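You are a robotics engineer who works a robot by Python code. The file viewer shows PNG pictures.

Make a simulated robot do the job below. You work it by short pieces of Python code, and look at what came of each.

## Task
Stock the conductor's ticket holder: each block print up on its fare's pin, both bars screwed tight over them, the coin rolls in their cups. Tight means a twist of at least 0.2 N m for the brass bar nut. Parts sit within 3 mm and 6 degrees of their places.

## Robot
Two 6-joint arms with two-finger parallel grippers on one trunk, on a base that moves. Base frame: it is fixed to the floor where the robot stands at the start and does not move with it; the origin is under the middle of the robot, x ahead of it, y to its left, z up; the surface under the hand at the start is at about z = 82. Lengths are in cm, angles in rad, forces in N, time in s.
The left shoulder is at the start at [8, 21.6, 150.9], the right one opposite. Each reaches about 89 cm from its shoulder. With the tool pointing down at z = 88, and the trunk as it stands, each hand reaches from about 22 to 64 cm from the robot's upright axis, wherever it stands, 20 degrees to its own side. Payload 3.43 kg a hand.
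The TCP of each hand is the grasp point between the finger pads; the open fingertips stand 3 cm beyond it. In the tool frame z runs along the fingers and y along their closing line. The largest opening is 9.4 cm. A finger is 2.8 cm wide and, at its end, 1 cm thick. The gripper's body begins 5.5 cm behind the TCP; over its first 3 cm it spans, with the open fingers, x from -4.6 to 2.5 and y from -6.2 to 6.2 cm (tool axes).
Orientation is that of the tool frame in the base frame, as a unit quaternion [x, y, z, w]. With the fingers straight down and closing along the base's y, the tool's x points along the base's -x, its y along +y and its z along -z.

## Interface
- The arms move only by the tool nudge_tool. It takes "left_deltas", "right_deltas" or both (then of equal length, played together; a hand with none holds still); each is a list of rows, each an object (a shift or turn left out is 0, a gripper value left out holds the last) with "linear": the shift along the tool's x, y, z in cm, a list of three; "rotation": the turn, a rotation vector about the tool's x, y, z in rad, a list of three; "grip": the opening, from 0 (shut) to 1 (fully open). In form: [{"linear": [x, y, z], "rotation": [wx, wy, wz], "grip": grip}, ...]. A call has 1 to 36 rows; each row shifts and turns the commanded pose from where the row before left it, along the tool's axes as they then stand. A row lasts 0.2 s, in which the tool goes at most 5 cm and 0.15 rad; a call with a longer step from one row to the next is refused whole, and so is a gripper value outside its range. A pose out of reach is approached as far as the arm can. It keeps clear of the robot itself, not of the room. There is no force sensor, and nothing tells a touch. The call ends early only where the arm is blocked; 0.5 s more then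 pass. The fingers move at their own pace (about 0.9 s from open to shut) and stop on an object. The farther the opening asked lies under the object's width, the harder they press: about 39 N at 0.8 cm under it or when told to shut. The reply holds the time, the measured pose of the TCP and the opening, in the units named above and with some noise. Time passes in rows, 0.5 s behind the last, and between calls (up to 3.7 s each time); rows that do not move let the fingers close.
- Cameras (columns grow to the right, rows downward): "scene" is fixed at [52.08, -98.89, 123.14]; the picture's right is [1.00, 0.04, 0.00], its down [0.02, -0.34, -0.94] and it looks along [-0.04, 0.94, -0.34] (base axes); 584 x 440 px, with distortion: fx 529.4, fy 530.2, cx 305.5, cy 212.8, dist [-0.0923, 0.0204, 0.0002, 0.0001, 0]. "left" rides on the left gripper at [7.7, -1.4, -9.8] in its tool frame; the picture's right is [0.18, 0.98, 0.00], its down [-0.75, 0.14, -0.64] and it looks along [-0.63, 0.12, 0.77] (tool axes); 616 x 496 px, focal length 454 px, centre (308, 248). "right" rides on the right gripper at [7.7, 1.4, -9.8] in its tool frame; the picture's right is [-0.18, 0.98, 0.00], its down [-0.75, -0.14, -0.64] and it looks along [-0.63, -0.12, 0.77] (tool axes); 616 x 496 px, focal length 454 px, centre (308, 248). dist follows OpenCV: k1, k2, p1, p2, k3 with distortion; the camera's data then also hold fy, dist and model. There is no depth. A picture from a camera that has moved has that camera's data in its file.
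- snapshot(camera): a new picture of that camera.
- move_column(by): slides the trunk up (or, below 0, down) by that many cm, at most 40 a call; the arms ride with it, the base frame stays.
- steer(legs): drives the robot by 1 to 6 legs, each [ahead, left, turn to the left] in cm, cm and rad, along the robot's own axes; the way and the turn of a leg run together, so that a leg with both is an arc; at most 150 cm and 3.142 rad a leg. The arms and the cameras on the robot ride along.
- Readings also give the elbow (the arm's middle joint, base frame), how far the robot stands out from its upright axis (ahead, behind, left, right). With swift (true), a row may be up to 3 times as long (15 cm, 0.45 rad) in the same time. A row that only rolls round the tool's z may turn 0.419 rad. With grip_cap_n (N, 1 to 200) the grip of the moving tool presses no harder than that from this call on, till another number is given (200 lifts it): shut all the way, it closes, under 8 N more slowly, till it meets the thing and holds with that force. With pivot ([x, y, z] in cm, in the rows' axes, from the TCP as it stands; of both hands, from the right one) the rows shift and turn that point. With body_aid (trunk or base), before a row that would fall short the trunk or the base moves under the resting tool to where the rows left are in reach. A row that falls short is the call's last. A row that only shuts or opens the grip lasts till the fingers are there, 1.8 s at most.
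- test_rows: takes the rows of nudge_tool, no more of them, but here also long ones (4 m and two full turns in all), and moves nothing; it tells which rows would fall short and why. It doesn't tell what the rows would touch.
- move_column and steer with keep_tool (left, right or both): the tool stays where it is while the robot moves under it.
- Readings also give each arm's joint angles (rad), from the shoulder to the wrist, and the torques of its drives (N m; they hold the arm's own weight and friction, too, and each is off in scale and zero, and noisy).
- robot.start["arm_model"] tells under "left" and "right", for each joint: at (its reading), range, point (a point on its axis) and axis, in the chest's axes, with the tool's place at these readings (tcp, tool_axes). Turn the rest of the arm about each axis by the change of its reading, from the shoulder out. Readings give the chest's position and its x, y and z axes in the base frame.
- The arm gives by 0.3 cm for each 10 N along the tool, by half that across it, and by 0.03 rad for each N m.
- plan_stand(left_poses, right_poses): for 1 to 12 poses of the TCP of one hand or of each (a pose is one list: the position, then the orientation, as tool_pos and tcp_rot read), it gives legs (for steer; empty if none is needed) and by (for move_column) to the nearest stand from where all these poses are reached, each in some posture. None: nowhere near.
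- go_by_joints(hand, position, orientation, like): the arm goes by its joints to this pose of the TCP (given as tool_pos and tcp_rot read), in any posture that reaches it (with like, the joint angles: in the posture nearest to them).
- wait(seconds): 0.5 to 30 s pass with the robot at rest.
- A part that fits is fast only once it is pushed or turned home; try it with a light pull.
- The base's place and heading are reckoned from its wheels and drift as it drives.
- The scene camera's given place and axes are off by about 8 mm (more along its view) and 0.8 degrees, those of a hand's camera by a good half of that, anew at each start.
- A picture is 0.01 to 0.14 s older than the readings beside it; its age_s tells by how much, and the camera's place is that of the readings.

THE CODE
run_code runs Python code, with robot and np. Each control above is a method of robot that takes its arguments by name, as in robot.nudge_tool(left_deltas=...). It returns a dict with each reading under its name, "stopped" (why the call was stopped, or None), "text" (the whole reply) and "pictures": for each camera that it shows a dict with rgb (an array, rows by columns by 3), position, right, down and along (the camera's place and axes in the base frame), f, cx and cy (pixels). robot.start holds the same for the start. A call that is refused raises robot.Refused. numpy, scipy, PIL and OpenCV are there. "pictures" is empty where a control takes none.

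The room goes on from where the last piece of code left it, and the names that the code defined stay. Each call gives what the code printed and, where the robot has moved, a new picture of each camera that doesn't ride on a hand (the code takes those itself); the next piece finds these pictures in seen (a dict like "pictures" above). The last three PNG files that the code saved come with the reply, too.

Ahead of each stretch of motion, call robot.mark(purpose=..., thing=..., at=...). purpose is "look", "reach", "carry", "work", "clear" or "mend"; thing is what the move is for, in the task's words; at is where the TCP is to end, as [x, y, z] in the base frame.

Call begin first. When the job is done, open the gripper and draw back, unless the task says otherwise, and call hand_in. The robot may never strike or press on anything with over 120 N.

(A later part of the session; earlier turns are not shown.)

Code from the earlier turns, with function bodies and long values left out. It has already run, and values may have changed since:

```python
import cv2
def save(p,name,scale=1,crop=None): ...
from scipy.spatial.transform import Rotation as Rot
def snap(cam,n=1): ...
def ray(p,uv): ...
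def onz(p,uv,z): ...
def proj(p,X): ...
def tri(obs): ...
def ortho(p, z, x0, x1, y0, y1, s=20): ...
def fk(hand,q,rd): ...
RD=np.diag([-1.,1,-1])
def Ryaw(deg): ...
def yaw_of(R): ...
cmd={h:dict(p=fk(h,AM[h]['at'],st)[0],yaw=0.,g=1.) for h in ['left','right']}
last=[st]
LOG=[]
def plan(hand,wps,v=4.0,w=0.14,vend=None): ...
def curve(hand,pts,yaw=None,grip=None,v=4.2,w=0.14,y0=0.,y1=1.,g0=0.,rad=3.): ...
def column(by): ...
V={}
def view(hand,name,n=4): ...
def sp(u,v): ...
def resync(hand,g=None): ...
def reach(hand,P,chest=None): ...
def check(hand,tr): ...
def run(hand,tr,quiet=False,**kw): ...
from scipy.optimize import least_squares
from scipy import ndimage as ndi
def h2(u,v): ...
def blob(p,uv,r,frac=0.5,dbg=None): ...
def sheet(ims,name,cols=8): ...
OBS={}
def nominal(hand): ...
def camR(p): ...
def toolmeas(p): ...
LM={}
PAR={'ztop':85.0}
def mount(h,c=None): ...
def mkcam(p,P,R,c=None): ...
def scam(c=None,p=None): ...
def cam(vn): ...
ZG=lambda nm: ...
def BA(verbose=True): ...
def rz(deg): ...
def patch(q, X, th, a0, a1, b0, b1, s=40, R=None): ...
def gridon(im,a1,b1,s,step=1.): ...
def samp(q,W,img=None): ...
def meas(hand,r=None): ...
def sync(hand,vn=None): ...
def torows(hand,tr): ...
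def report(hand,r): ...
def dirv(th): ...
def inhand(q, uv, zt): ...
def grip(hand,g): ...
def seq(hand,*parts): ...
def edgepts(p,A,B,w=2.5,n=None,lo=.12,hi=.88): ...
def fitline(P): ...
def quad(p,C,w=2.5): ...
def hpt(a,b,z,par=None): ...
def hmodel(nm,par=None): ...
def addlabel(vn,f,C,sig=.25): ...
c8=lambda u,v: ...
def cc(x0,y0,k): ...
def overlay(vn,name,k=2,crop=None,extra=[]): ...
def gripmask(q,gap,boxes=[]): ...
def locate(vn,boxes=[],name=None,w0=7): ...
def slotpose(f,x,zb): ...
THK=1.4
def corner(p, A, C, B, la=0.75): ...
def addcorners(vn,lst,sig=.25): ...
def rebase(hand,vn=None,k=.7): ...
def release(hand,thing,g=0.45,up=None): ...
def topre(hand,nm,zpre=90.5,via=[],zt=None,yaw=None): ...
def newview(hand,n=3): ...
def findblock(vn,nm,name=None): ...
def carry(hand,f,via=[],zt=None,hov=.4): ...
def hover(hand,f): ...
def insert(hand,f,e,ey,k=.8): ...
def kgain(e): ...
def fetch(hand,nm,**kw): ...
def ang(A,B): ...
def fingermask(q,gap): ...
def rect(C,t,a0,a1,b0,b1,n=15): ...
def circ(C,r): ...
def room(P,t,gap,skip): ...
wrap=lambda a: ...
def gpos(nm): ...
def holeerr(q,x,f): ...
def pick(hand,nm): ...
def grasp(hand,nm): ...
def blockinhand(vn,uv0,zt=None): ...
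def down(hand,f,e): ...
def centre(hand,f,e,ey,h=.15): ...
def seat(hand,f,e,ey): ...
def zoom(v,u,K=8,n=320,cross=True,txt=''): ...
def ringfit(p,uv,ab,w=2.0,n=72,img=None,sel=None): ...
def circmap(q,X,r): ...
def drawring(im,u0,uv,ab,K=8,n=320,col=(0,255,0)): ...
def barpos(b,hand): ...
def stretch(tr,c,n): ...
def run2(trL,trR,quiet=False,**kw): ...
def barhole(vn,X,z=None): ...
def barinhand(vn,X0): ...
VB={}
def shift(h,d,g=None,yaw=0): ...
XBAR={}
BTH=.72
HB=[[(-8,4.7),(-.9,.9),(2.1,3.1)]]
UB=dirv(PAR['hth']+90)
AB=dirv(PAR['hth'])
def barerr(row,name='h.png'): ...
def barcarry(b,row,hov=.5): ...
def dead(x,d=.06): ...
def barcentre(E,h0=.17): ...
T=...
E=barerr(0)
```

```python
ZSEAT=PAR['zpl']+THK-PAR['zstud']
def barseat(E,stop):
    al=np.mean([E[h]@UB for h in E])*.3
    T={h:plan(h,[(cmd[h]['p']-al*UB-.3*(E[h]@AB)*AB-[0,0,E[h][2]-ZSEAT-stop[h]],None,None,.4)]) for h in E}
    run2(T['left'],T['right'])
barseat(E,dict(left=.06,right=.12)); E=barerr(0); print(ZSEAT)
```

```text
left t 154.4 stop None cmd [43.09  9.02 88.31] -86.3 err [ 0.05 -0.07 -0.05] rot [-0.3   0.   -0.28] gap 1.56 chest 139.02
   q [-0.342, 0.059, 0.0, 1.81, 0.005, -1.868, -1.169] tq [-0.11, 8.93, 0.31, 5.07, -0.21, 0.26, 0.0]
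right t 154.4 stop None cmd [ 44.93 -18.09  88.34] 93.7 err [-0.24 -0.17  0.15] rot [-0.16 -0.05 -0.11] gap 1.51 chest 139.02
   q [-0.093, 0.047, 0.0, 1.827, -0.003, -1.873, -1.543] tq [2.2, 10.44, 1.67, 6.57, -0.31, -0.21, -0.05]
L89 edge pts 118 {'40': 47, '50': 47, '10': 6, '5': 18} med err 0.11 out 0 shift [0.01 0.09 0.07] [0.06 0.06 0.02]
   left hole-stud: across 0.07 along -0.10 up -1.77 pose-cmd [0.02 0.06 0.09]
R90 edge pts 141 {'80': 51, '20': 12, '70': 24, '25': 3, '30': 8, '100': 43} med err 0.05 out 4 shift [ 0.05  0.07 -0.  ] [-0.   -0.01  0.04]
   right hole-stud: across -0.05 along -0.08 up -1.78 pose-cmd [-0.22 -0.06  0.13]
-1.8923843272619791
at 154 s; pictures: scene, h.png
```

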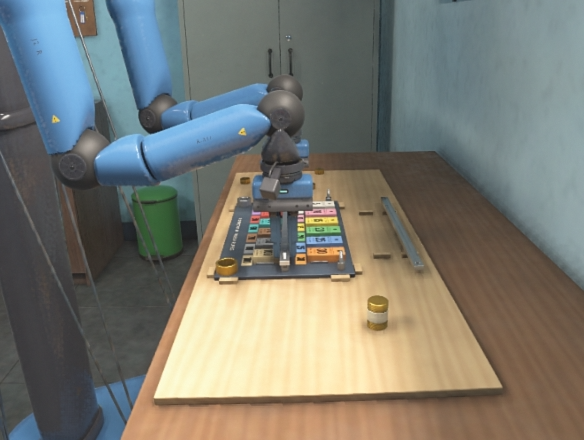

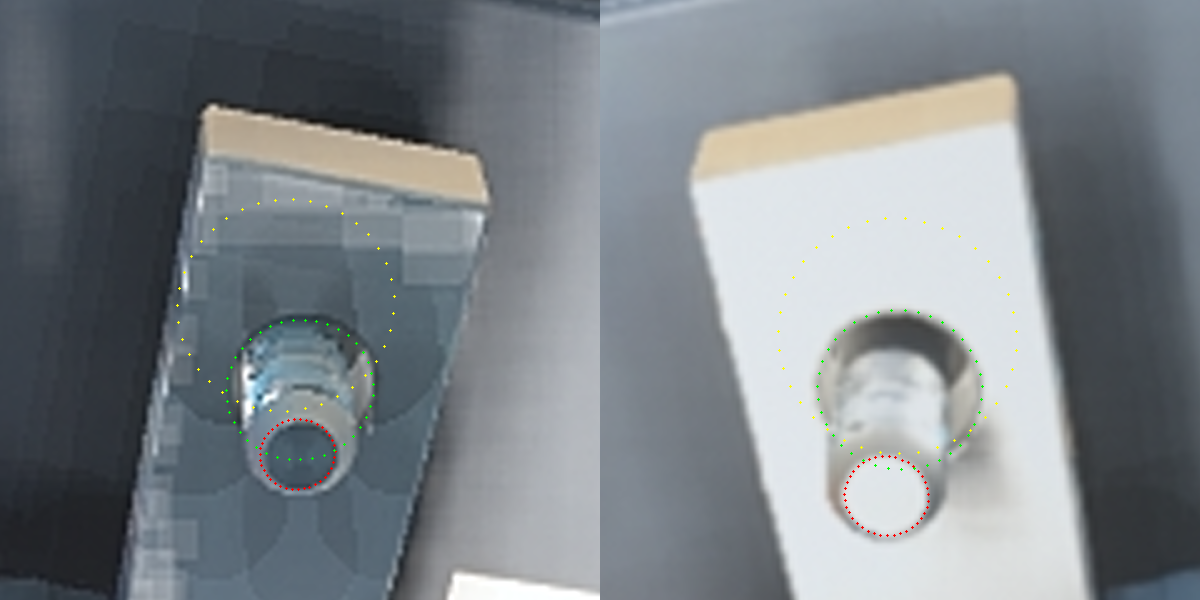

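```python
robot.mark(purpose='clear',thing='first bar',at=(cmd['right']['p']+[0,0,3]).tolist())
run2(grip('left',.32),grip('right',.32),quiet=True)
E=barerr(0,'b.png')
def meanoff(h,n=8):
    return np.mean([meas(h,r)[0]-c['p'] for hh,c,r in LOG if hh==h][-n:],axis=0)
for h in cmd: o=meanoff(h,6); print(h,o); cmd[h]['p']=cmd[h]['p']+.8*o
PL,tL=barpos('B','left'); PR,tR=barpos('B','right')
robot.mark(purpose='reach',thing='second bar, both ends',at=PR.tolist())
T={h:curve(h,[np.r_[cmd[h]['p'][:2],91.6],np.r_[P[:2],91.6],P+[0,0,1.6]],yaw=t,rad=2) for h,P,t in (('left',PL,tL),('right',PR,tR))}
run2(T['left'],T['right'])
ims=[]
for h in ('left','right'):
    vn=newview(h); X,uv,sc,er,im=barhole(vn,LM['barB_'+h[0]]); ims.append(im); print(vn,X,X-LM['barB_'+h[0]],sc,er,cam(vn)['P']); VB[h]=vn
sheet(ims,'a.png',2)
```

```text
L91 edge pts 150 {'40': 46, '50': 44, '10': 31, '5': 29} med err 0.1 out 1 shift [-0.02  0.07  0.02] [-0.07 -0.04  0.04]
   left hole-stud: across 0.16 along -0.13 up -1.79 pose-cmd [0.11 0.04 0.07]
R92 edge pts 137 {'80': 24, '20': 34, '30': 7, '25': 29, '100': 43} med err 0.04 out 0 shift [ 0.01  0.1  -0.01] [ 0.06 -0.06 -0.02]
   right hole-stud: across -0.02 along -0.10 up -1.78 pose-cmd [-0.21 -0.08  0.13]
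left [ 0.02  0.01 -0.09]
right [-0.16 -0.07  0.16]
left t 157.4 stop None cmd [64.87 10.56 88.6 ] -86.3 err [ 0.05  0.23 -0.46] rot [-0.1   0.02 -0.07] gap 3.02 chest 139.01
   q [-0.187, 0.709, 0.0, 0.812, 0.002, -1.52, -1.321] tq [-0.09, 20.08, 0.29, 6.31, -0.09, 0.04, 0.02]
right t 157.4 stop None cmd [ 66.62 -16.41  88.6 ] 93.7 err [ 0.02 -0.07 -0.21] rot [-0.16 -0.05  0.38] gap 3.02 chest 139.01
   q [-0.089, 0.75, 0.0, 0.745, -0.003, -1.494, -1.553] tq [2.4, 22.15, 1.73, 6.38, -0.1, -0.01, 0.09]
L93 [64.67 13.86 84.68] [0.01 0.01 0.  ] 0.9500115758613977 0.15968593358384903 [64.92 10.79 88.14]
R94 [ 66.82 -19.77  84.59] [-0.01 -0.07  0.  ] 0.9574971114302456 0.09642504323969268 [ 66.62 -16.44  88.44]
at 157 s; pictures: scene, b.png, a.png
```

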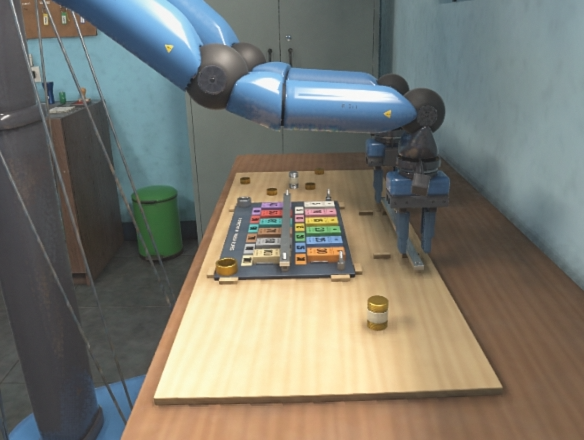

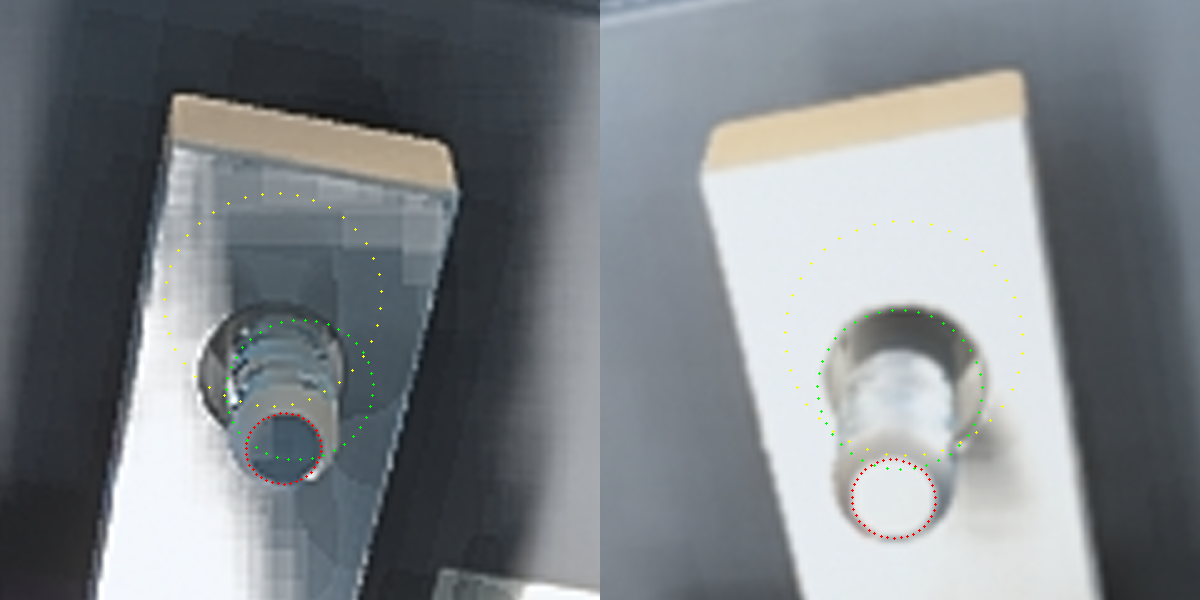

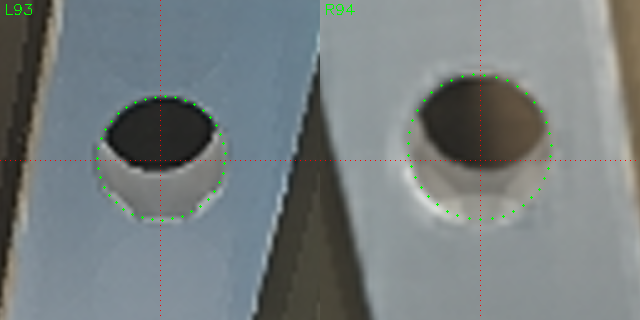

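```python
run2(curve('left',[PL+[-.02,-.12,.3]],v=2),curve('right',[PR+[0,0,.08]],v=2))
ims=[]
for h in ('left','right'):
    vn=newview(h); VB[h]=vn; q=cam(vn); x=rz(-yaw_of(q['R']))@(LM['barB_'+h[0]]-q['P']); H,uv,d,im=barinhand(vn,x); ims.append(im); print(vn,x,H,d); XBAR[h]=H
sheet(ims,'a.png',2)
```

```text
left t 158.2 stop None cmd [64.85 10.44 87.3 ] -86.3 err [ 0.07  0.11 -0.28] rot [-0.1   0.14 -0.07] gap 3.02 chest 139.01
   q [-0.19, 0.719, 0.0, 0.759, 0.002, -1.478, -1.318] tq [0.05, 20.07, 0.12, 6.29, -0.02, -0.04, -0.05]
right t 158.2 stop None cmd [ 66.62 -16.41  87.08] 93.7 err [-0.02 -0.14 -0.33] rot [-0.15 -0.03  0.38] gap 3.02 chest 139.01
   q [-0.087, 0.768, 0.0, 0.661, -0.003, -1.428, -1.555] tq [2.44, 22.41, 1.62, 6.02, -0.21, -0.11, 0.13]
L95 [-3.3  -0.05 -2.35] [-3.3  -0.05 -2.35] {'sc': np.float64(0.967), 'er': np.float64(0.18), 'w': np.float64(1.633), 'mid': np.float64(-0.073), 'z_from_w': np.float64(-2.1)}
R96 [-3.14  0.01 -2.18] [-3.17  0.06 -2.18] {'sc': np.float64(0.998), 'er': np.float64(0.26), 'w': np.float64(1.626), 'mid': np.float64(0.023), 'z_from_w': np.float64(-2.0)}
at 158 s; pictures: scene, a.png
```

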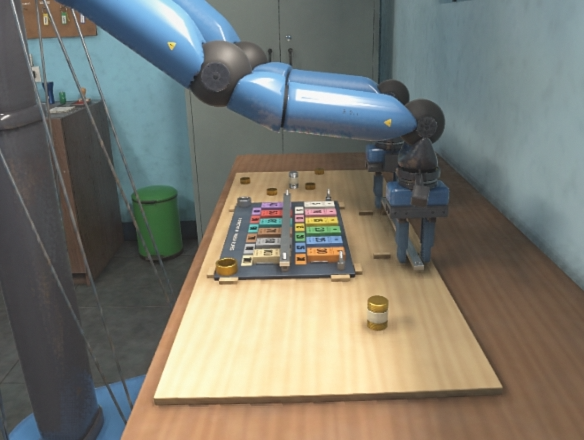

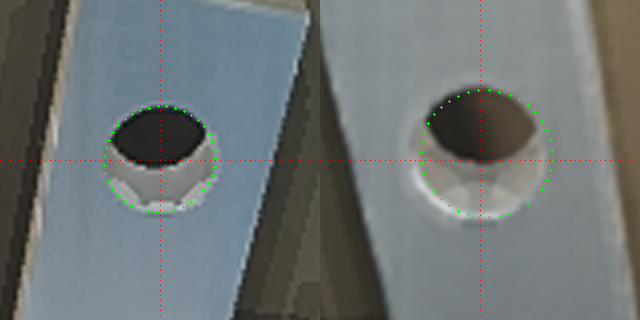

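```python
run2(grip('left',.08),grip('right',.08))
ims=[]
for h in ('left','right'):
    vn=newview(h); VB[h]=vn; x=XBAR[h].copy(); x[1]=0; H,uv,d,im=barinhand(vn,x); print(vn,x,H,d); XBAR[h]=np.array([H[0]+(.02 if h=='left' else .01),-.03 if h=='left' else .01,H[2]])
    ims.append(cv2.resize(gridon(patch(mkcam(V[vn],np.zeros(3),RD),XBAR[h],0,-2,2,-2,2,80),2,2,80,.4),(480,480)))
sheet(ims,'a.png',2)
assert all(1.4<last[0][h+'_finger_gap']<1.7 for h in cmd)
barcarry('B',1,hov=.45)
E=barerr(1)
```

```text
left t 159.2 stop None cmd [64.85 10.44 87.3 ] -86.3 err [ 0.05  0.11 -0.3 ] rot [-0.09  0.19 -0.07] gap 1.53 chest 139.01
   q [-0.19, 0.721, 0.0, 0.754, 0.002, -1.477, -1.318] tq [0.11, 20.99, 0.4, 6.14, -0.07, 0.11, -0.01]
right t 159.2 stop None cmd [ 66.62 -16.41  87.08] 93.7 err [ 0.09 -0.2  -0.17] rot [-0.16 -0.07  0.28] gap 1.52 chest 139.01
   q [-0.087, 0.77, 0.0, 0.66, -0.003, -1.428, -1.553] tq [2.23, 21.93, 1.65, 6.01, -0.23, -0.19, 0.13]
L97 [-3.3   0.   -2.35] [-3.28 -0.03 -2.35] {'sc': np.float64(0.988), 'er': np.float64(0.22), 'w': np.float64(1.635), 'mid': np.float64(-0.045), 'z_from_w': np.float64(-2.08)}
R98 [-3.17  0.   -2.18] [-3.2   0.01 -2.18] {'sc': np.float64(1.019), 'er': np.float64(0.16), 'w': np.float64(1.611), 'mid': np.float64(0.028), 'z_from_w': np.float64(-2.1)}
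left [-12.66  -0.81   3.67]
right [-12.69  -0.81   3.76]
left t 161.1 stop None cmd [52.19  9.63 90.97] -86.3 err [-0.07 -0.04  0.08] rot [-0.12  0.16 -0.01] gap 1.53 chest 139.01
   q [-0.262, 0.302, 0.0, 1.576, 0.002, -1.88, -1.243] tq [0.55, 15.14, 0.29, 6.37, -0.14, 0.21, -0.1]
right t 161.1 stop None cmd [ 53.93 -17.22  90.84] 93.7 err [-0.03 -0.17  0.15] rot [-0.08 -0.1   0.19] gap 1.52 chest 139.01
   q [-0.091, 0.311, 0.0, 1.559, -0.002, -1.868, -1.548] tq [2.33, 16.47, 1.9, 5.66, -0.21, -0.01, 0.09]
L99 edge pts 121 {'10': 46, '5': 49, '15': 26} med err 0.07 out 3 shift [0.04 0.13 0.08] [-0.01 -0.   -0.  ]
   left hole-stud: across -0.10 along -0.01 up 0.86 pose-cmd [-0.04  0.16  0.15]
R100 edge pts 126 {'30': 44, '25': 47, '20': 31, '15': 4} med err 0.05 out 1 shift [ 0.03  0.11 -0.01] [0.04 0.   0.05]
   right hole-stud: across 0.01 along 0.01 up 0.86 pose-cmd [ 0.01 -0.11  0.09]
at 161 s; pictures: scene, a.png, h.png
```

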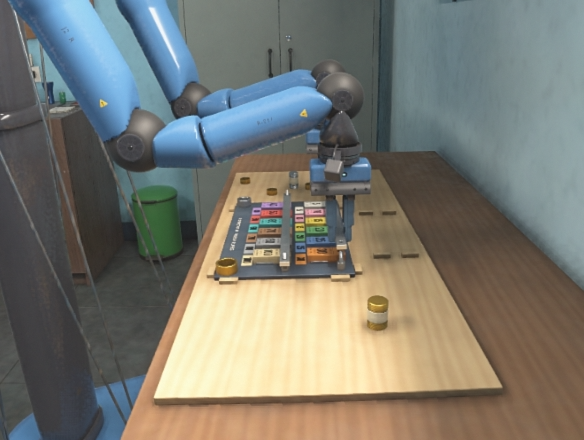

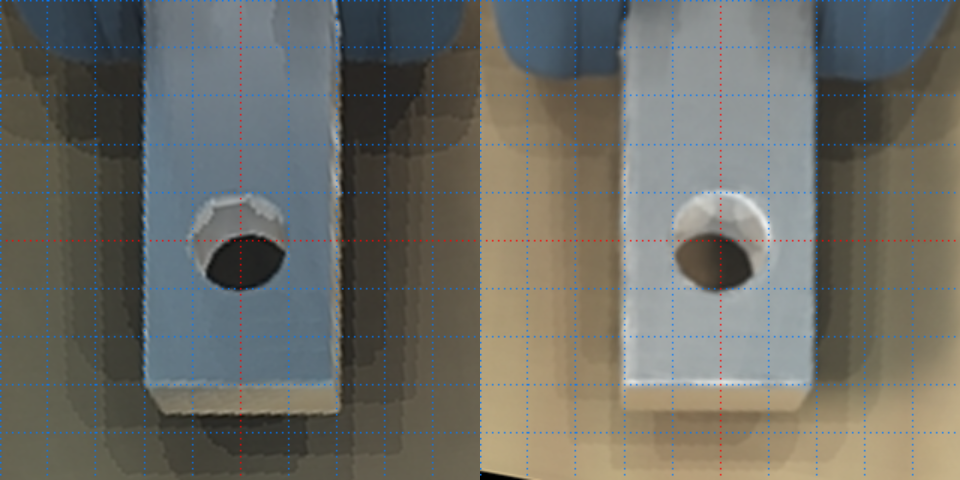

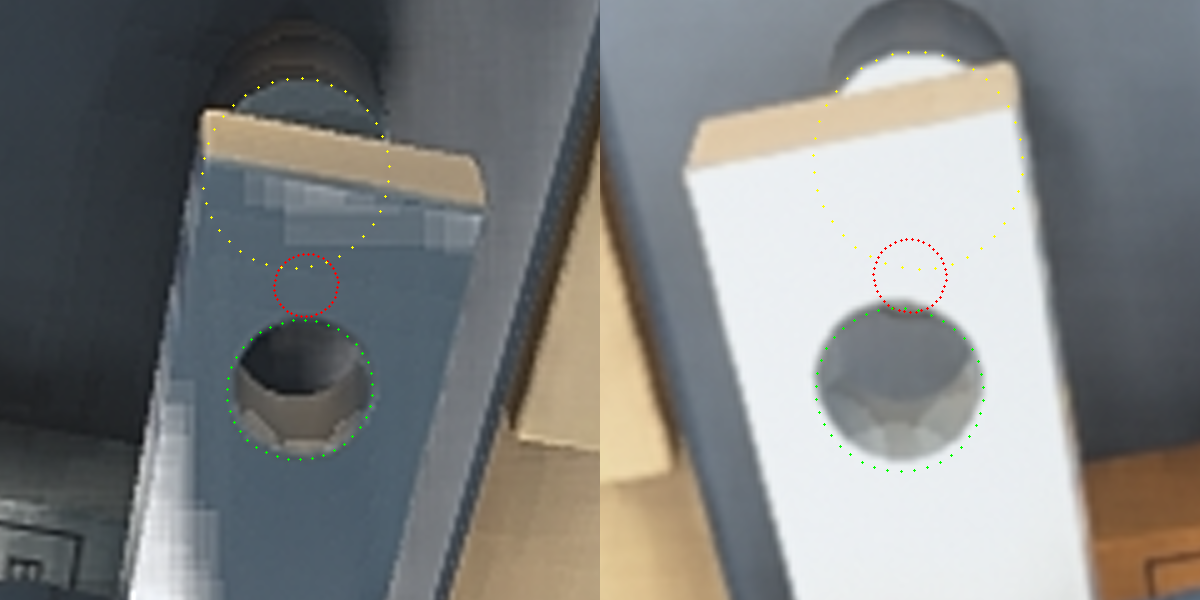

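```python
XBAR['right']=np.array([-3.19,.01,-2.3]); E['right'][2]-=.12
barcentre(E); E=barerr(1,'b.png')
if all(np.hypot(*E[h][:2])<.11 for h in E):
    T={h:plan(h,[(cmd[h]['p']-[0,0,E[h][2]+.55],None,None,.25)]) for h in E}
    run2(T['left'],T['right']); E=barerr(1)
```

```text
L101 edge pts 116 {'10': 46, '5': 47, '15': 23} med err 0.08 out 1 shift [0.05 0.05 0.04] [-0.    0.01  0.02]
   left hole-stud: across 0.03 along -0.06 up 0.04 pose-cmd [0.04 0.12 0.03]
R102 edge pts 125 {'30': 43, '25': 47, '20': 32, '15': 3} med err 0.05 out 1 shift [ 0.    0.08 -0.04] [0.04 0.   0.01]
   right hole-stud: across 0.07 along -0.05 up 0.04 pose-cmd [ 0.09 -0.14 -0.05]
left t 162.8 stop None cmd [52.24  9.63 89.69] -86.3 err [ 0.02  0.04 -0.08] rot [-0.43  0.13 -0.08] gap 1.53 chest 139.01
   q [-0.258, 0.298, 0.0, 1.534, 0.009, -1.833, -1.248] tq [-2.18, 15.35, 0.12, 6.24, 0.87, 0.56, -0.02]
right t 162.8 stop None cmd [ 53.92 -17.22  89.69] 93.7 err [ 0.13 -0.26 -0.02] rot [-0.44 -0.13  0.1 ] gap 1.52 chest 139.01
   q [-0.094, 0.309, 0.0, 1.522, -0.009, -1.829, -1.545] tq [-0.97, 16.74, 1.62, 6.53, 1.17, -0.02, 0.05]
L103 edge pts 113 {'10': 46, '5': 48, '15': 19} med err 0.06 out 1 shift [0.03 0.13 0.06] [ 0.01  0.01 -0.  ]
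   left hole-stud: across 0.09 along -0.01 up -0.59 pose-cmd [ 0.09  0.18 -0.01]
R104 edge pts 121 {'30': 43, '25': 46, '20': 32} med err 0.05 out 0 shift [0.03 0.16 0.02] [ 0.01 -0.    0.02]
   right hole-stud: across 0.11 along 0.01 up -0.52 pose-cmd [ 0.13 -0.08 -0.03]
at 163 s; pictures: scene, b.png, h.png
```

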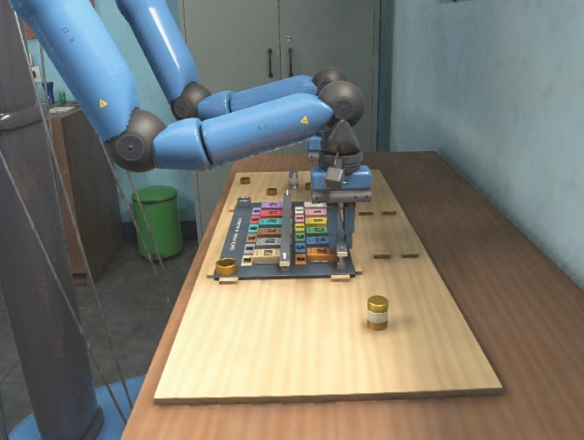

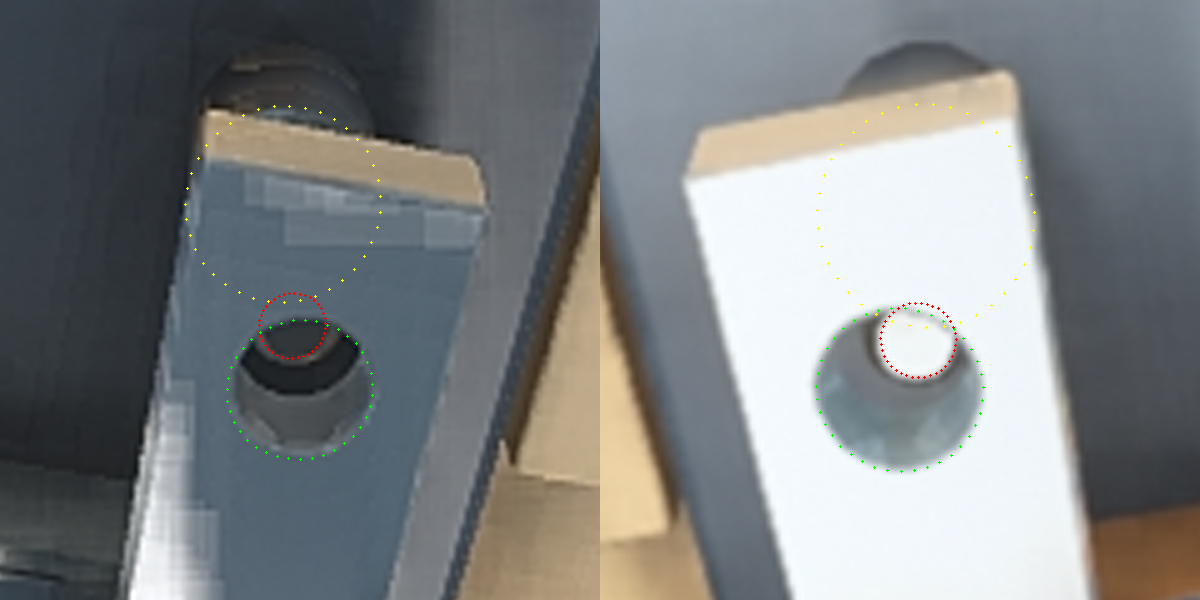

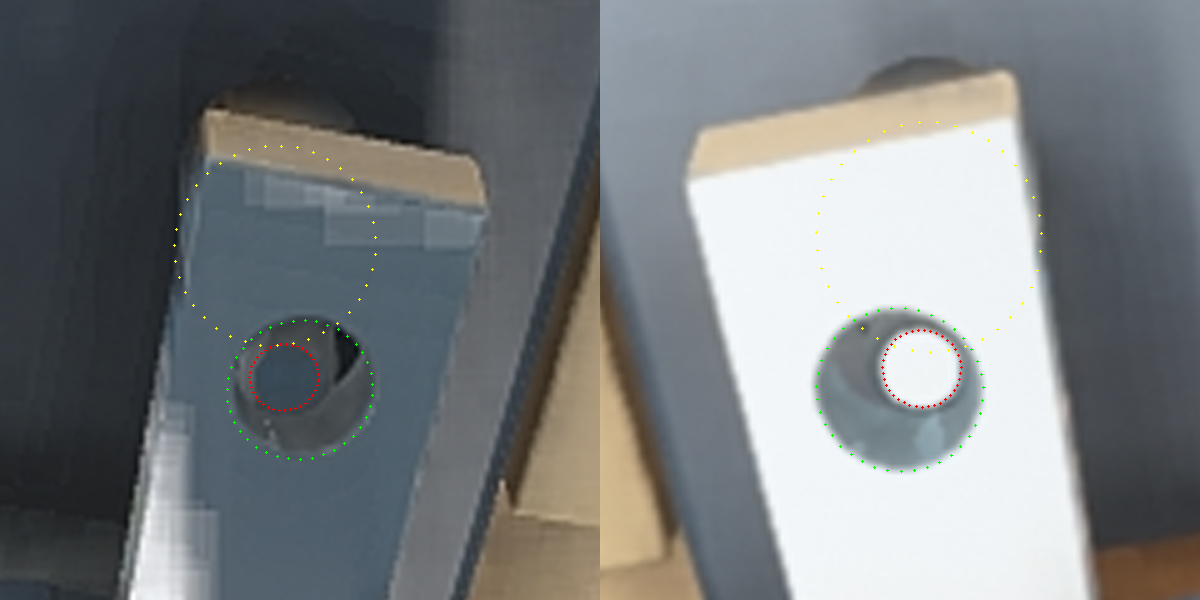

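```python
barseat(E,dict(left=.1,right=.12)); E=barerr(1,'b.png')
assert all(abs(E[h][2]-ZSEAT)<.3 for h in E)
robot.mark(purpose='clear',thing='second bar',at=(cmd['right']['p']+[0,0,3]).tolist())
run2(grip('left',.32),grip('right',.32),quiet=True)
E=barerr(1)
ims=[]
for v,l,g in [('L62','n4',(149,144)),('L63','n4',(110,205)),('L39','n1',(132,9)),('L38','n2',(348,275)),('L39','n2',(354,328)),('L48','n4',(563,371))]:
    uv=blob(V[v],np.array(g,float),{'L62':8,'L63':10,'L39':9,'L38':6,'L48':4.5}[v] if l!='n1' else 13)[0]; print(v,l,uv,onz(cam(v),uv,84.3))
    if (v,l)!=('L39','n1'): OBS[v,l]=(uv,.4); LM.setdefault(l,onz(cam(v),uv,84.3))
for l in ('n1','n2','n4'): print(l,tri([(cam(v),OBS[v,k][0]) for v,k in OBS if k==l and v!='S0']))
sheet([gridon(patch(cam(v),np.r_[LM[l][:2],84.3],0,-2.5,2.5,-2.5,2.5,100),2.5,2.5,100,.5) for v,l in [('L62','n4'),('L63','n4'),('L1','n2')]],'a.png',3)
```

```text
left t 164.1 stop None cmd [52.21  9.63 88.49] -86.3 err [ 0.17  0.07 -0.06] rot [-0.35  0.01 -0.19] gap 1.53 chest 139.01
   q [-0.258, 0.295, 0.0, 1.503, 0.005, -1.796, -1.25] tq [-1.94, 15.65, 0.18, 6.45, 0.82, 0.76, 0.06]
right t 164.1 stop None cmd [ 53.88 -17.22  88.43] 93.7 err [ 0.17 -0.16 -0.1 ] rot [-0.44 -0.07 -0.13] gap 1.52 chest 139.01
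   q [-0.094, 0.302, 0.0, 1.492, -0.009, -1.794, -1.541] tq [-0.92, 15.96, 1.82, 6.97, 1.22, -0.22, -0.14]
L105 edge pts 92 {'10': 46, '5': 46} med err 0.07 out 0 shift [-0.03  0.04  0.  ] [ 0.04  0.02 -0.01]
   left hole-stud: across 0.08 along 0.00 up -1.82 pose-cmd [ 0.1   0.18 -0.04]
R106 edge pts 114 {'30': 43, '25': 47, '20': 24} med err 0.05 out 2 shift [-0.02  0.07  0.06] [0.04 0.02 0.06]
   right hole-stud: across 0.01 along 0.02 up -1.77 pose-cmd [ 0.06 -0.07 -0.02]
L107 edge pts 89 {'10': 43, '5': 46} med err 0.07 out 0 shift [0.01 0.04 0.  ] [ 0.03  0.01 -0.02]
   left hole-stud: across 0.10 along -0.11 up -1.82 pose-cmd [ 0.13  0.05 -0.07]
R108 edge pts 71 {'30': 43, '25': 28} med err 0.04 out 0 shift [0.02 0.11 0.  ] [ 0.03 -0.    0.04]
   right hole-stud: across 0.04 along 0.12 up -1.69 pose-cmd [0.07 0.02 0.07]
L62 n4 [148.74 144.02] [38.44 22.12 84.3 ]
L63 n4 [109.64 204.48] [38.38 22.1  84.3 ]
L39 n1 [132.     6.46] [47.45 26.44 84.3 ]
L38 n2 [348.08 275.1 ] [49.5 40.4 84.3]
L39 n2 [353.59 328.39] [49.58 40.4  84.3 ]
L48 n4 [561.98 370.51] [38.31 22.1  84.3 ]
n1 (array([47.45, 26.57, 84.33]), [array([ 0., -0.]), array([0., 0.])])
n2 (array([49.52, 40.37, 84.32]), [array([0. , 0.1]), array([-0. ,  0.3]), array([-0.5,  0.1]), array([ 1. , -0.6])])
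n4 (array([38.45, 22.13, 84.37]), [array([-0.3,  0.6]), array([0.6, 0. ]), array([-0.5, -0.1])])
at 165 s; pictures: scene, b.png, h.png, a.png
```

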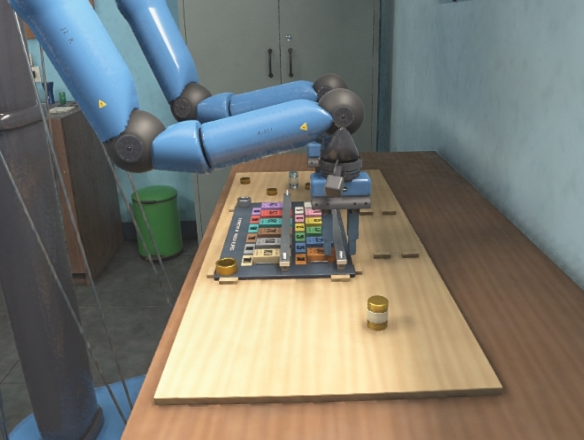

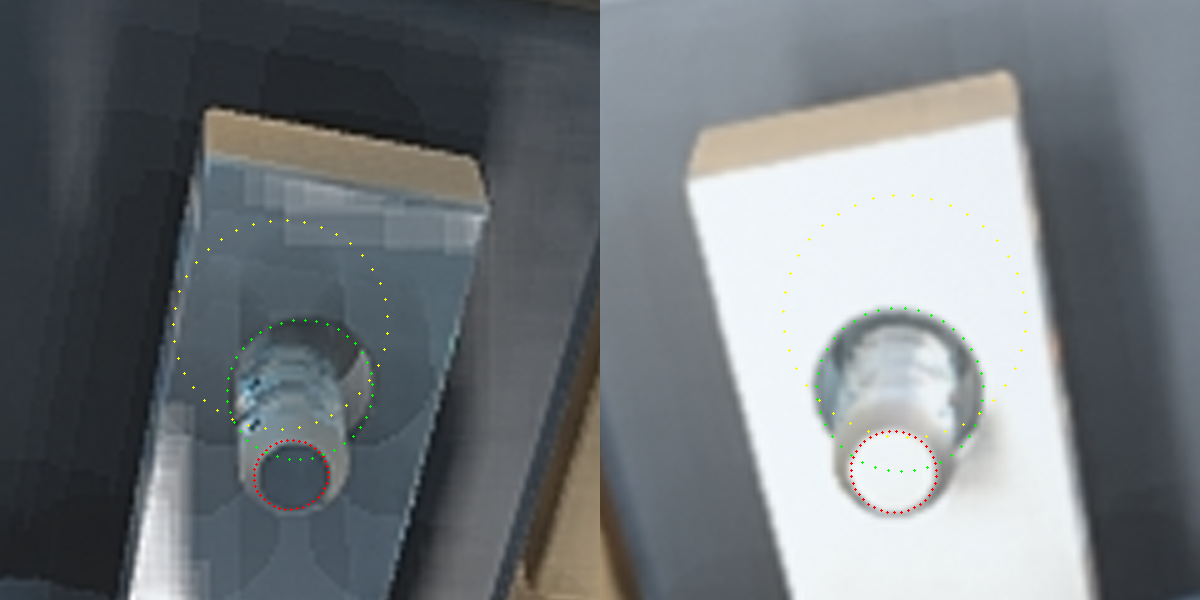

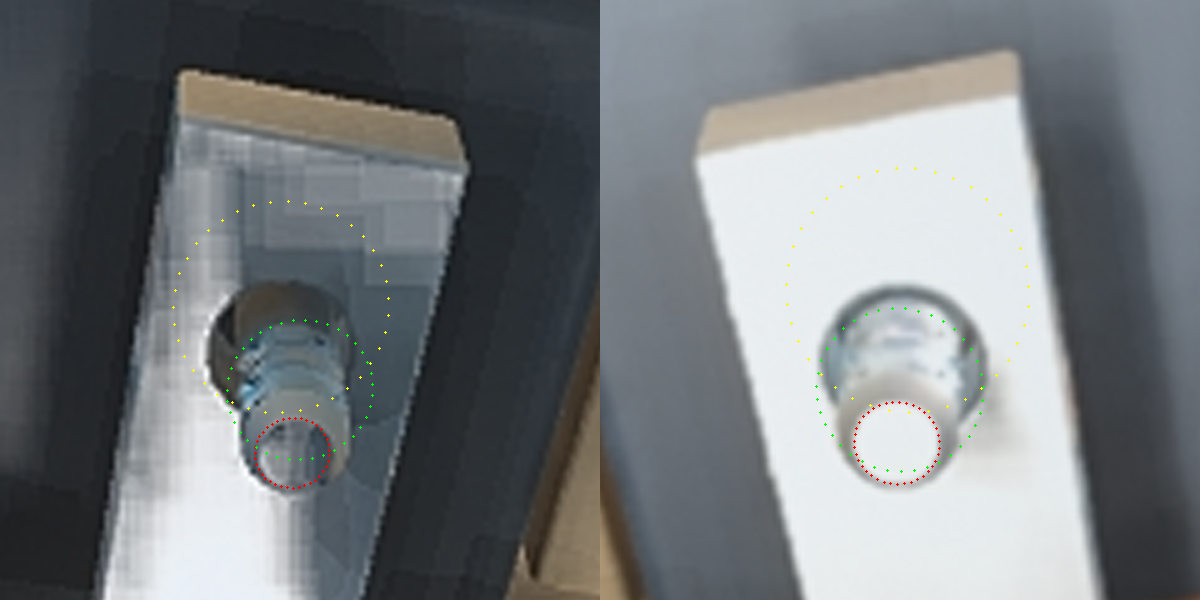

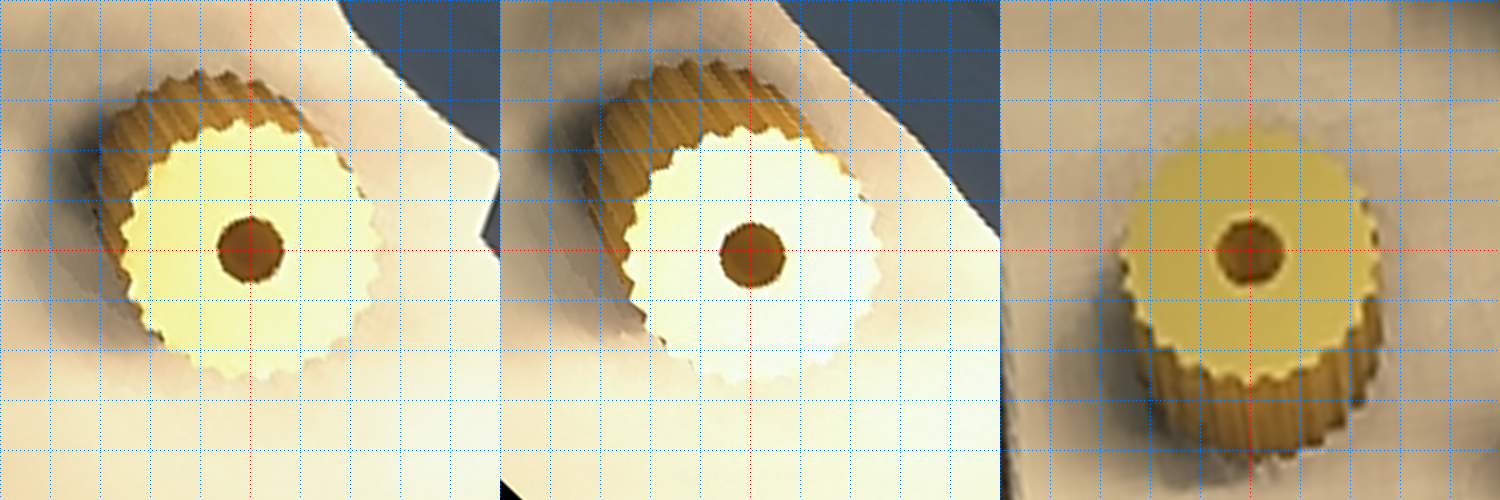

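```python
ZNT=84.33; NH=1.2; ZNG=86.45
LM['n4']=np.array([38.42,22.12,ZNT]); LM['n3']=np.array([30.4,31.7,ZNT])
for h in cmd: o=meanoff(h,8); print(h,o); cmd[h]['p']=cmd[h]['p']+.6*o
N=LM['n4']; cl,cr=cmd['left']['p'],cmd['right']['p']
robot.mark(purpose='reach',thing='first brass bar nut',at=[N[0],N[1],ZNG])
run2(curve('left',[[cl[0],cl[1],91.8],[N[0],N[1],91.8],[N[0],N[1],89]],yaw=35,grip=.425,y0=.12,g0=.2,rad=2),curve('right',[[cr[0],cr[1],93],[55,-47,96]],grip=.48,g0=.2))
def findnut(vn,X):
    q=cam(vn); U=proj(q,[X,X+[0,.33,0],X+[.33,0,0]]); r=max(np.linalg.norm(U[1]-U[0]),np.linalg.norm(U[2]-U[0])); u=U[0]
    g=cv2.GaussianBlur(q['rgb'].astype(np.float32).mean(2),(0,0),r*.5)-cv2.GaussianBlur(q['rgb'].astype(np.float32).mean(2),(0,0),r*1.2)
    yy,xx=np.mgrid[:496,:616]; g[np.hypot(xx-u[0],yy-u[1])>r*1.8]=1e3; k=np.unravel_index(g.argmin(),g.shape); u1=np.array(k[::-1],float)
    ab=circmap(q,X,.33); uv,sc,er=ringfit(V[vn],u1,ab,w=3.); H=onz(q,uv,X[2]); x=rz(-yaw_of(q['R']))@(H-q['P'])
    q0=mkcam(V[vn],np.zeros(3),RD); x=onz(q0,uv,x[2])
    print(vn,'nut',H,'moved',H-X,'in hand',x,'scale',round(sc,3),round(er,2))
    a=zoom(q,u,4,480,cross=False); drawring(a,u,uv,ab*sc,4,480); drawring(a,u,proj(q,H),circmap(q,H,1.3),4,480,(255,0,0)); return H,x,uv,a
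vn=newview('left'); H,x,uv,a=findnut(vn,N); save(a,'a.png'); save(V[vn],'p.png',1)
```

```text
left [ 0.06  0.06 -0.15]
right [ 0.07 -0.16 -0.07]
left t 168.7 stop None cmd [38.42 22.12 89.  ] 35.0 err [0.05 0.02 0.02] rot [-0.05  0.   -0.24] gap 4.04 chest 139.01
   q [0.019, -0.124, 0.0, 2.03, 0.002, -1.906, 0.59] tq [0.17, 7.11, 0.33, 5.9, -0.04, 0.15, -0.07]
right t 168.7 stop None cmd [ 55. -47.  96.] 93.7 err [0.23 0.1  0.12] rot [-0.07 -0.02  0.28] gap 4.53 chest 139.01
   q [0.492, 0.553, 0.0, 1.337, -0.002, -1.888, -2.133] tq [1.58, 19.18, 1.81, 6.71, -0.24, 0.02, 0.14]
L109 nut [38.92 22.59 84.33] moved [0.5  0.47 0.  ] in hand [ 0.63  0.12 -4.71] scale 1.418 0.26
at 169 s; pictures: scene, a.png, p.png
```

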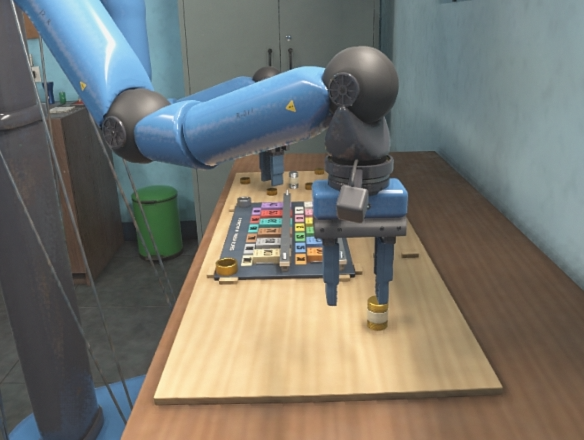

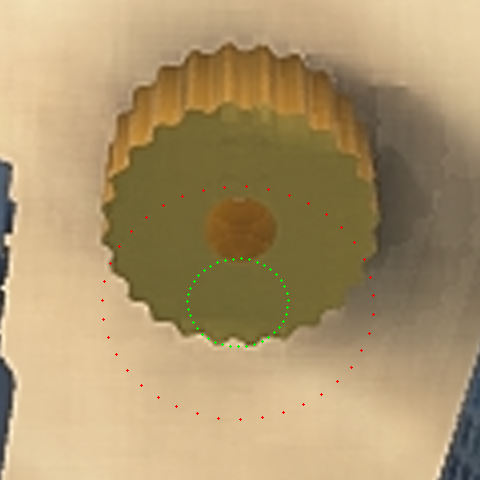

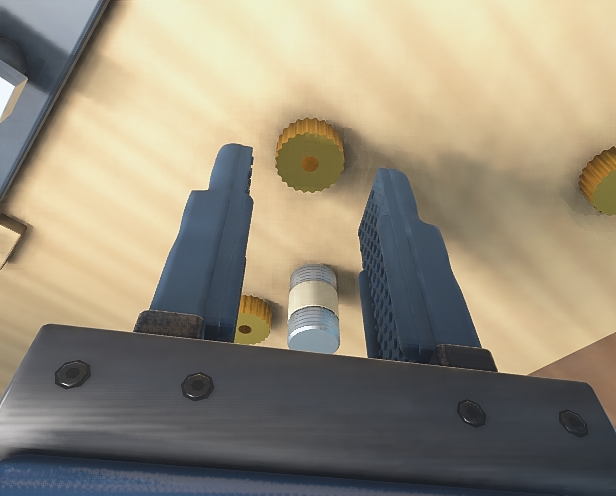

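```python
def ringsearch(p,u0,ab,R=14,step=1.):
    im=cv2.GaussianBlur(p['rgb'].astype(np.float32),(0,0),.7); a=np.linspace(0,2*np.pi,40,endpoint=False); D=np.c_[np.cos(a),np.sin(a)]@ab.T; N=D/np.linalg.norm(D,axis=1,keepdims=True)
    g=np.arange(-R,R+.1,step); C=np.stack(np.meshgrid(g,g),-1).reshape(-1,2)+u0
    f=lambda G:cv2.remap(im,G[...,0].astype(np.float32),G[...,1].astype(np.float32),cv2.INTER_LINEAR)
    e=np.linalg.norm(f(C[:,None]+D+1.3*N)-f(C[:,None]+D-1.3*N),axis=2); s=np.sqrt(e).mean(1)+np.sqrt(np.percentile(e,20,axis=1)); return C[s.argmax()]
def findnut(vn,X,R=14):
    q=cam(vn); u=proj(q,X); ab=circmap(q,X,.33); u1=ringsearch(V[vn],u,ab,R)
    uv,sc,er=ringfit(V[vn],u1,ab,w=1.5); H=onz(q,uv,X[2]); x=rz(-yaw_of(q['R']))@(H-q['P'])
    q0=mkcam(V[vn],np.zeros(3),RD); x=onz(q0,uv,x[2])
    print(vn,'nut',H,'moved',H-X,'in hand',x,'scale',round(sc,3),round(er,2))
    a=zoom(q,u,4,480,cross=False); drawring(a,u,uv,ab*sc,4,480); drawring(a,u,proj(q,H),circmap(q,H,1.3),4,480,(255,0,0)); return H,x,uv,a
H,x,uv,a=findnut(vn,N); save(a,'a.png')
```

```text
L109 nut [38.34 22.04 84.33] moved [-0.08 -0.08  0.  ] in hand [-0.16 -0.01 -4.71] scale 1.012 0.16
at 169 s; pictures: a.png
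```

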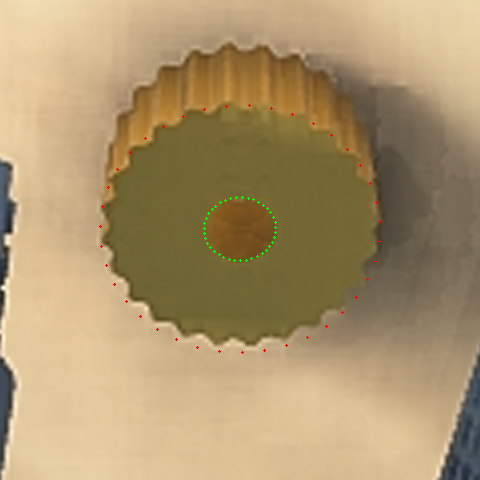

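```python
def nutsize(vn,uv,z,dbg=None):
    """mean radius of the knurled top face, if it lies at height z in the level TCP frame"""
    q=mkcam(V[vn],np.zeros(3),RD); H=onz(q,uv,z); a=np.linspace(0,2*np.pi,288,endpoint=False); rr=np.arange(1.05,1.48,.005)
    W=H+np.stack([np.outer(np.cos(a),rr),np.outer(np.sin(a),rr),np.zeros((len(a),len(rr)))],-1); U=proj(q,W.reshape(-1,3)).reshape(len(a),len(rr),2).astype(np.float32)
    v=cv2.remap(V[vn]['rgb'].astype(np.float32),U[...,0],U[...,1],cv2.INTER_CUBIC); g=np.linalg.norm(ndi.gaussian_filter1d(v,4,axis=1,order=1),axis=2); g[:,:10]=0; g[:,-10:]=0
    r=rr[g.argmax(1)]; w=np.minimum(1,g.max(1)/np.percentile(g.max(1),50))
    if V[vn]['rd'][V[vn]['hand']+'_finger_gap']<3.2: w=w*(np.abs(np.sin(a))<.8)
    A=np.c_[np.ones_like(a),np.cos(a),np.sin(a),np.cos(24*a),np.sin(24*a)]
    s=least_squares(lambda c:w*(A@c-r)/.02,[1.25,0,0,0,0],loss='cauchy'); c=s.x
    return dict(r0=round(c[0],4),dx=round(c[1],3),dy=round(c[2],3),amp=round(np.hypot(c[3],c[4]),3),ph=round(np.degrees(np.arctan2(c[4],c[3]))/24,1),med=round(np.median(np.abs(A@c-r)[w>0]),3))
print(nutsize(vn,uv,x[2]))
for v,l in [('L62','n4'),('L63','n4'),('L0','n2'),('L1','n2'),('L0','n1')]:
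    q=cam(v); print(v,nutsize(v,OBS[v,l][0],ZNT-q['P'][2]))
c=cmd['left']; d=rz(c['yaw'])@np.r_[x[:2]*.65,0]
run('left',curve('left',[c['p']+d+[0,0,-(-2.12-x[2])]],v=2))
vn=newview('left'); H,x,uv,a=findnut(vn,H); save(a,'a.png'); print(nutsize(vn,uv,x[2]))
```

```text
{'r0': np.float64(1.2538), 'dx': np.float64(-0.001), 'dy': np.float64(0.001), 'amp': np.float64(0.041), 'ph': np.float64(0.3), 'med': np.float64(0.008)}
L62 {'r0': np.float64(1.2605), 'dx': np.float64(0.003), 'dy': np.float64(0.002), 'amp': np.float64(0.041), 'ph': np.float64(5.2), 'med': np.float64(0.007)}
L63 {'r0': np.float64(1.2531), 'dx': np.float64(0.002), 'dy': np.float64(0.003), 'amp': np.float64(0.042), 'ph': np.float64(5.3), 'med': np.float64(0.006)}
L0 {'r0': np.float64(1.2625), 'dx': np.float64(-0.004), 'dy': np.float64(0.0), 'amp': np.float64(0.035), 'ph': np.float64(-0.8), 'med': np.float64(0.01)}
L1 {'r0': np.float64(1.2599), 'dx': np.float64(-0.001), 'dy': np.float64(0.005), 'amp': np.float64(0.039), 'ph': np.float64(-0.8), 'med': np.float64(0.013)}
L0 {'r0': np.float64(1.2727), 'dx': np.float64(-0.007), 'dy': np.float64(0.001), 'amp': np.float64(0.037), 'ph': np.float64(1.8), 'med': np.float64(0.012)}
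left t 169.7 stop None cmd [38.34 22.06 86.41] 35.0 err [0.07 0.02 0.12] rot [-0.12  0.04 -0.38] gap 4.04 chest 139.01
   q [0.021, -0.136, 0.0, 1.96, 0.002, -1.824, 0.585] tq [0.37, 6.73, 0.17, 6.41, -0.01, 0.04, -0.04]
L110 nut [38.39 22.01 84.33] moved [ 0.06 -0.03  0.  ] in hand [-0.1  -0.08 -2.19] scale 1.011 0.07
{'r0': np.float64(1.2599), 'dx': np.float64(0.003), 'dy': np.float64(0.002), 'amp': np.float64(0.042), 'ph': np.float64(0.5), 'med': np.float64(0.009)}
at 170 s; pictures: scene, a.png
```

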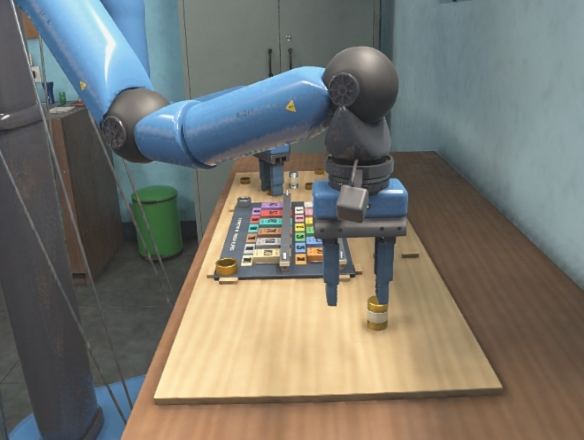

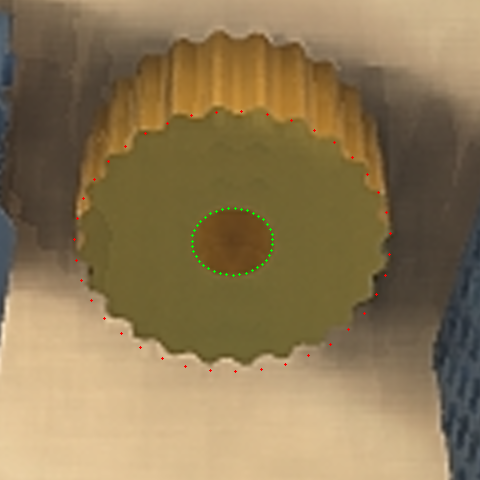

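```python
GN=0.19; GNO=0.40; R0N=1.258
HN=[[(-1.5,1.5),(-1.5,1.5),(2.0,3.5)]]
def nutinhand(vn,x0,R=8):
    q0=mkcam(V[vn],np.zeros(3),RD); x0=np.array(x0,float); u=proj(q0,x0); ab=circmap(q0,x0,.33); u1=ringsearch(V[vn],u,ab,R); uv,sc,er=ringfit(V[vn],u1,ab,w=1.5); z=x0[2]
    for i in range(2):
        d=nutsize(vn,uv,z); z=q0['position'][2]-(q0['position'][2]-z)*R0N/d['r0']
    d=nutsize(vn,uv,z); x=onz(q0,uv,z)+[d['dx'],d['dy'],0]
    a=zoom(q0,u,4,480,cross=False); drawring(a,u,uv,ab*sc,4,480); drawring(a,u,proj(q0,x),circmap(q0,x,1.3),4,480,(255,0,0))
    return x,d,a
def azim(h,P): return np.degrees(np.arctan2(P[1]-(21.56 if h=='left' else -21.56),P[0]-8.0))
XN={}
def nuthover(h,T,name='h.png'):
    vn=newview(h); q=locate(vn,HN); x,d,a=nutinhand(vn,XN[h]); XN[h]=x
    Rw=q['R']@RD; e=q['P']+Rw@(x-[0,0,NH])-T; print('  nut in hand',x,'ph',d['ph'],'fit',d['med'],'| nut bottom - stud tip',e,'| axis-stud',(q['P']+Rw@[0,0,x[2]]-T)[:2],'tilt',Rot.from_matrix(q['R']@Ryaw(yaw_of(q['R'])).T).as_rotvec()[:2]*57.3)
    overlay(vn,name,2); return e
h='left'; c=cmd[h]
run(h,seq(h,lambda:shift(h,rz(c['yaw'])@[-.05,0,0]),lambda:grip(h,.425),lambda:grip(h,GN)))
vn=newview(h); XN[h],d,a=nutinhand(vn,[-.05,0,-2.17]); print(XN[h],d); save(a,'a.png')
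def nutcarry(h,T,yaw,zt=91.9,via=[],hov=.45):
    P=T+[0,0,hov+NH]-rz(yaw)@XN[h]; c=cmd[h]['p']
    robot.mark(purpose='carry',thing='brass bar nut, onto its stud',at=(P-[0,0,hov]).tolist())
    run(h,curve(h,[[c[0],c[1],zt]]+via+[[P[0],P[1],zt],P],yaw=yaw,y0=.08,y1=.93,rad=2))
T=hmodel('T0l'); nutcarry(h,T,azim(h,T)+168); e=nuthover(h,T)
```

```text
left t 171.0 stop None cmd [38.3  22.03 86.41] 35.0 err [0.07 0.01 0.09] rot [-0.12  0.03 -0.35] gap 2.5 chest 139.01
   q [0.017, -0.136, 0.0, 1.96, 0.002, -1.824, 0.59] tq [-0.14, 6.87, 0.3, 5.79, -0.03, 0.08, -0.01]
[-0.   -0.01 -2.24] {'r0': np.float64(1.2579), 'dx': np.float64(0.002), 'dy': np.float64(0.005), 'amp': np.float64(0.042), 'ph': np.float64(0.5), 'med': np.float64(0.006)}
left t 174.9 stop None cmd [42.8  12.45 91.07] 153.34 err [-0.08 -0.09  0.13] rot [-0.07 -0.1  -0.21] gap 2.5 chest 139.01
   q [-0.258, 0.038, 0.0, 1.925, 0.0, -1.963, 2.93] tq [0.61, 9.3, 0.07, 6.42, 0.07, 0.09, -0.06]
L112 edge pts 110 {'40': 20, '50': 38, '10': 13, '5': 39} med err 0.11 out 1 shift [0.   0.   0.01] [ 0.12 -0.04 -0.03]
  nut in hand [-0.02 -0.02 -2.23] ph 0.6 fit 0.007 | nut bottom - stud tip [-0.08 -0.01  0.62] | axis-stud [-0.11 -0.02] tilt [ 0.08 -0.12]
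at 175 s; pictures: scene, a.png, h.png
```

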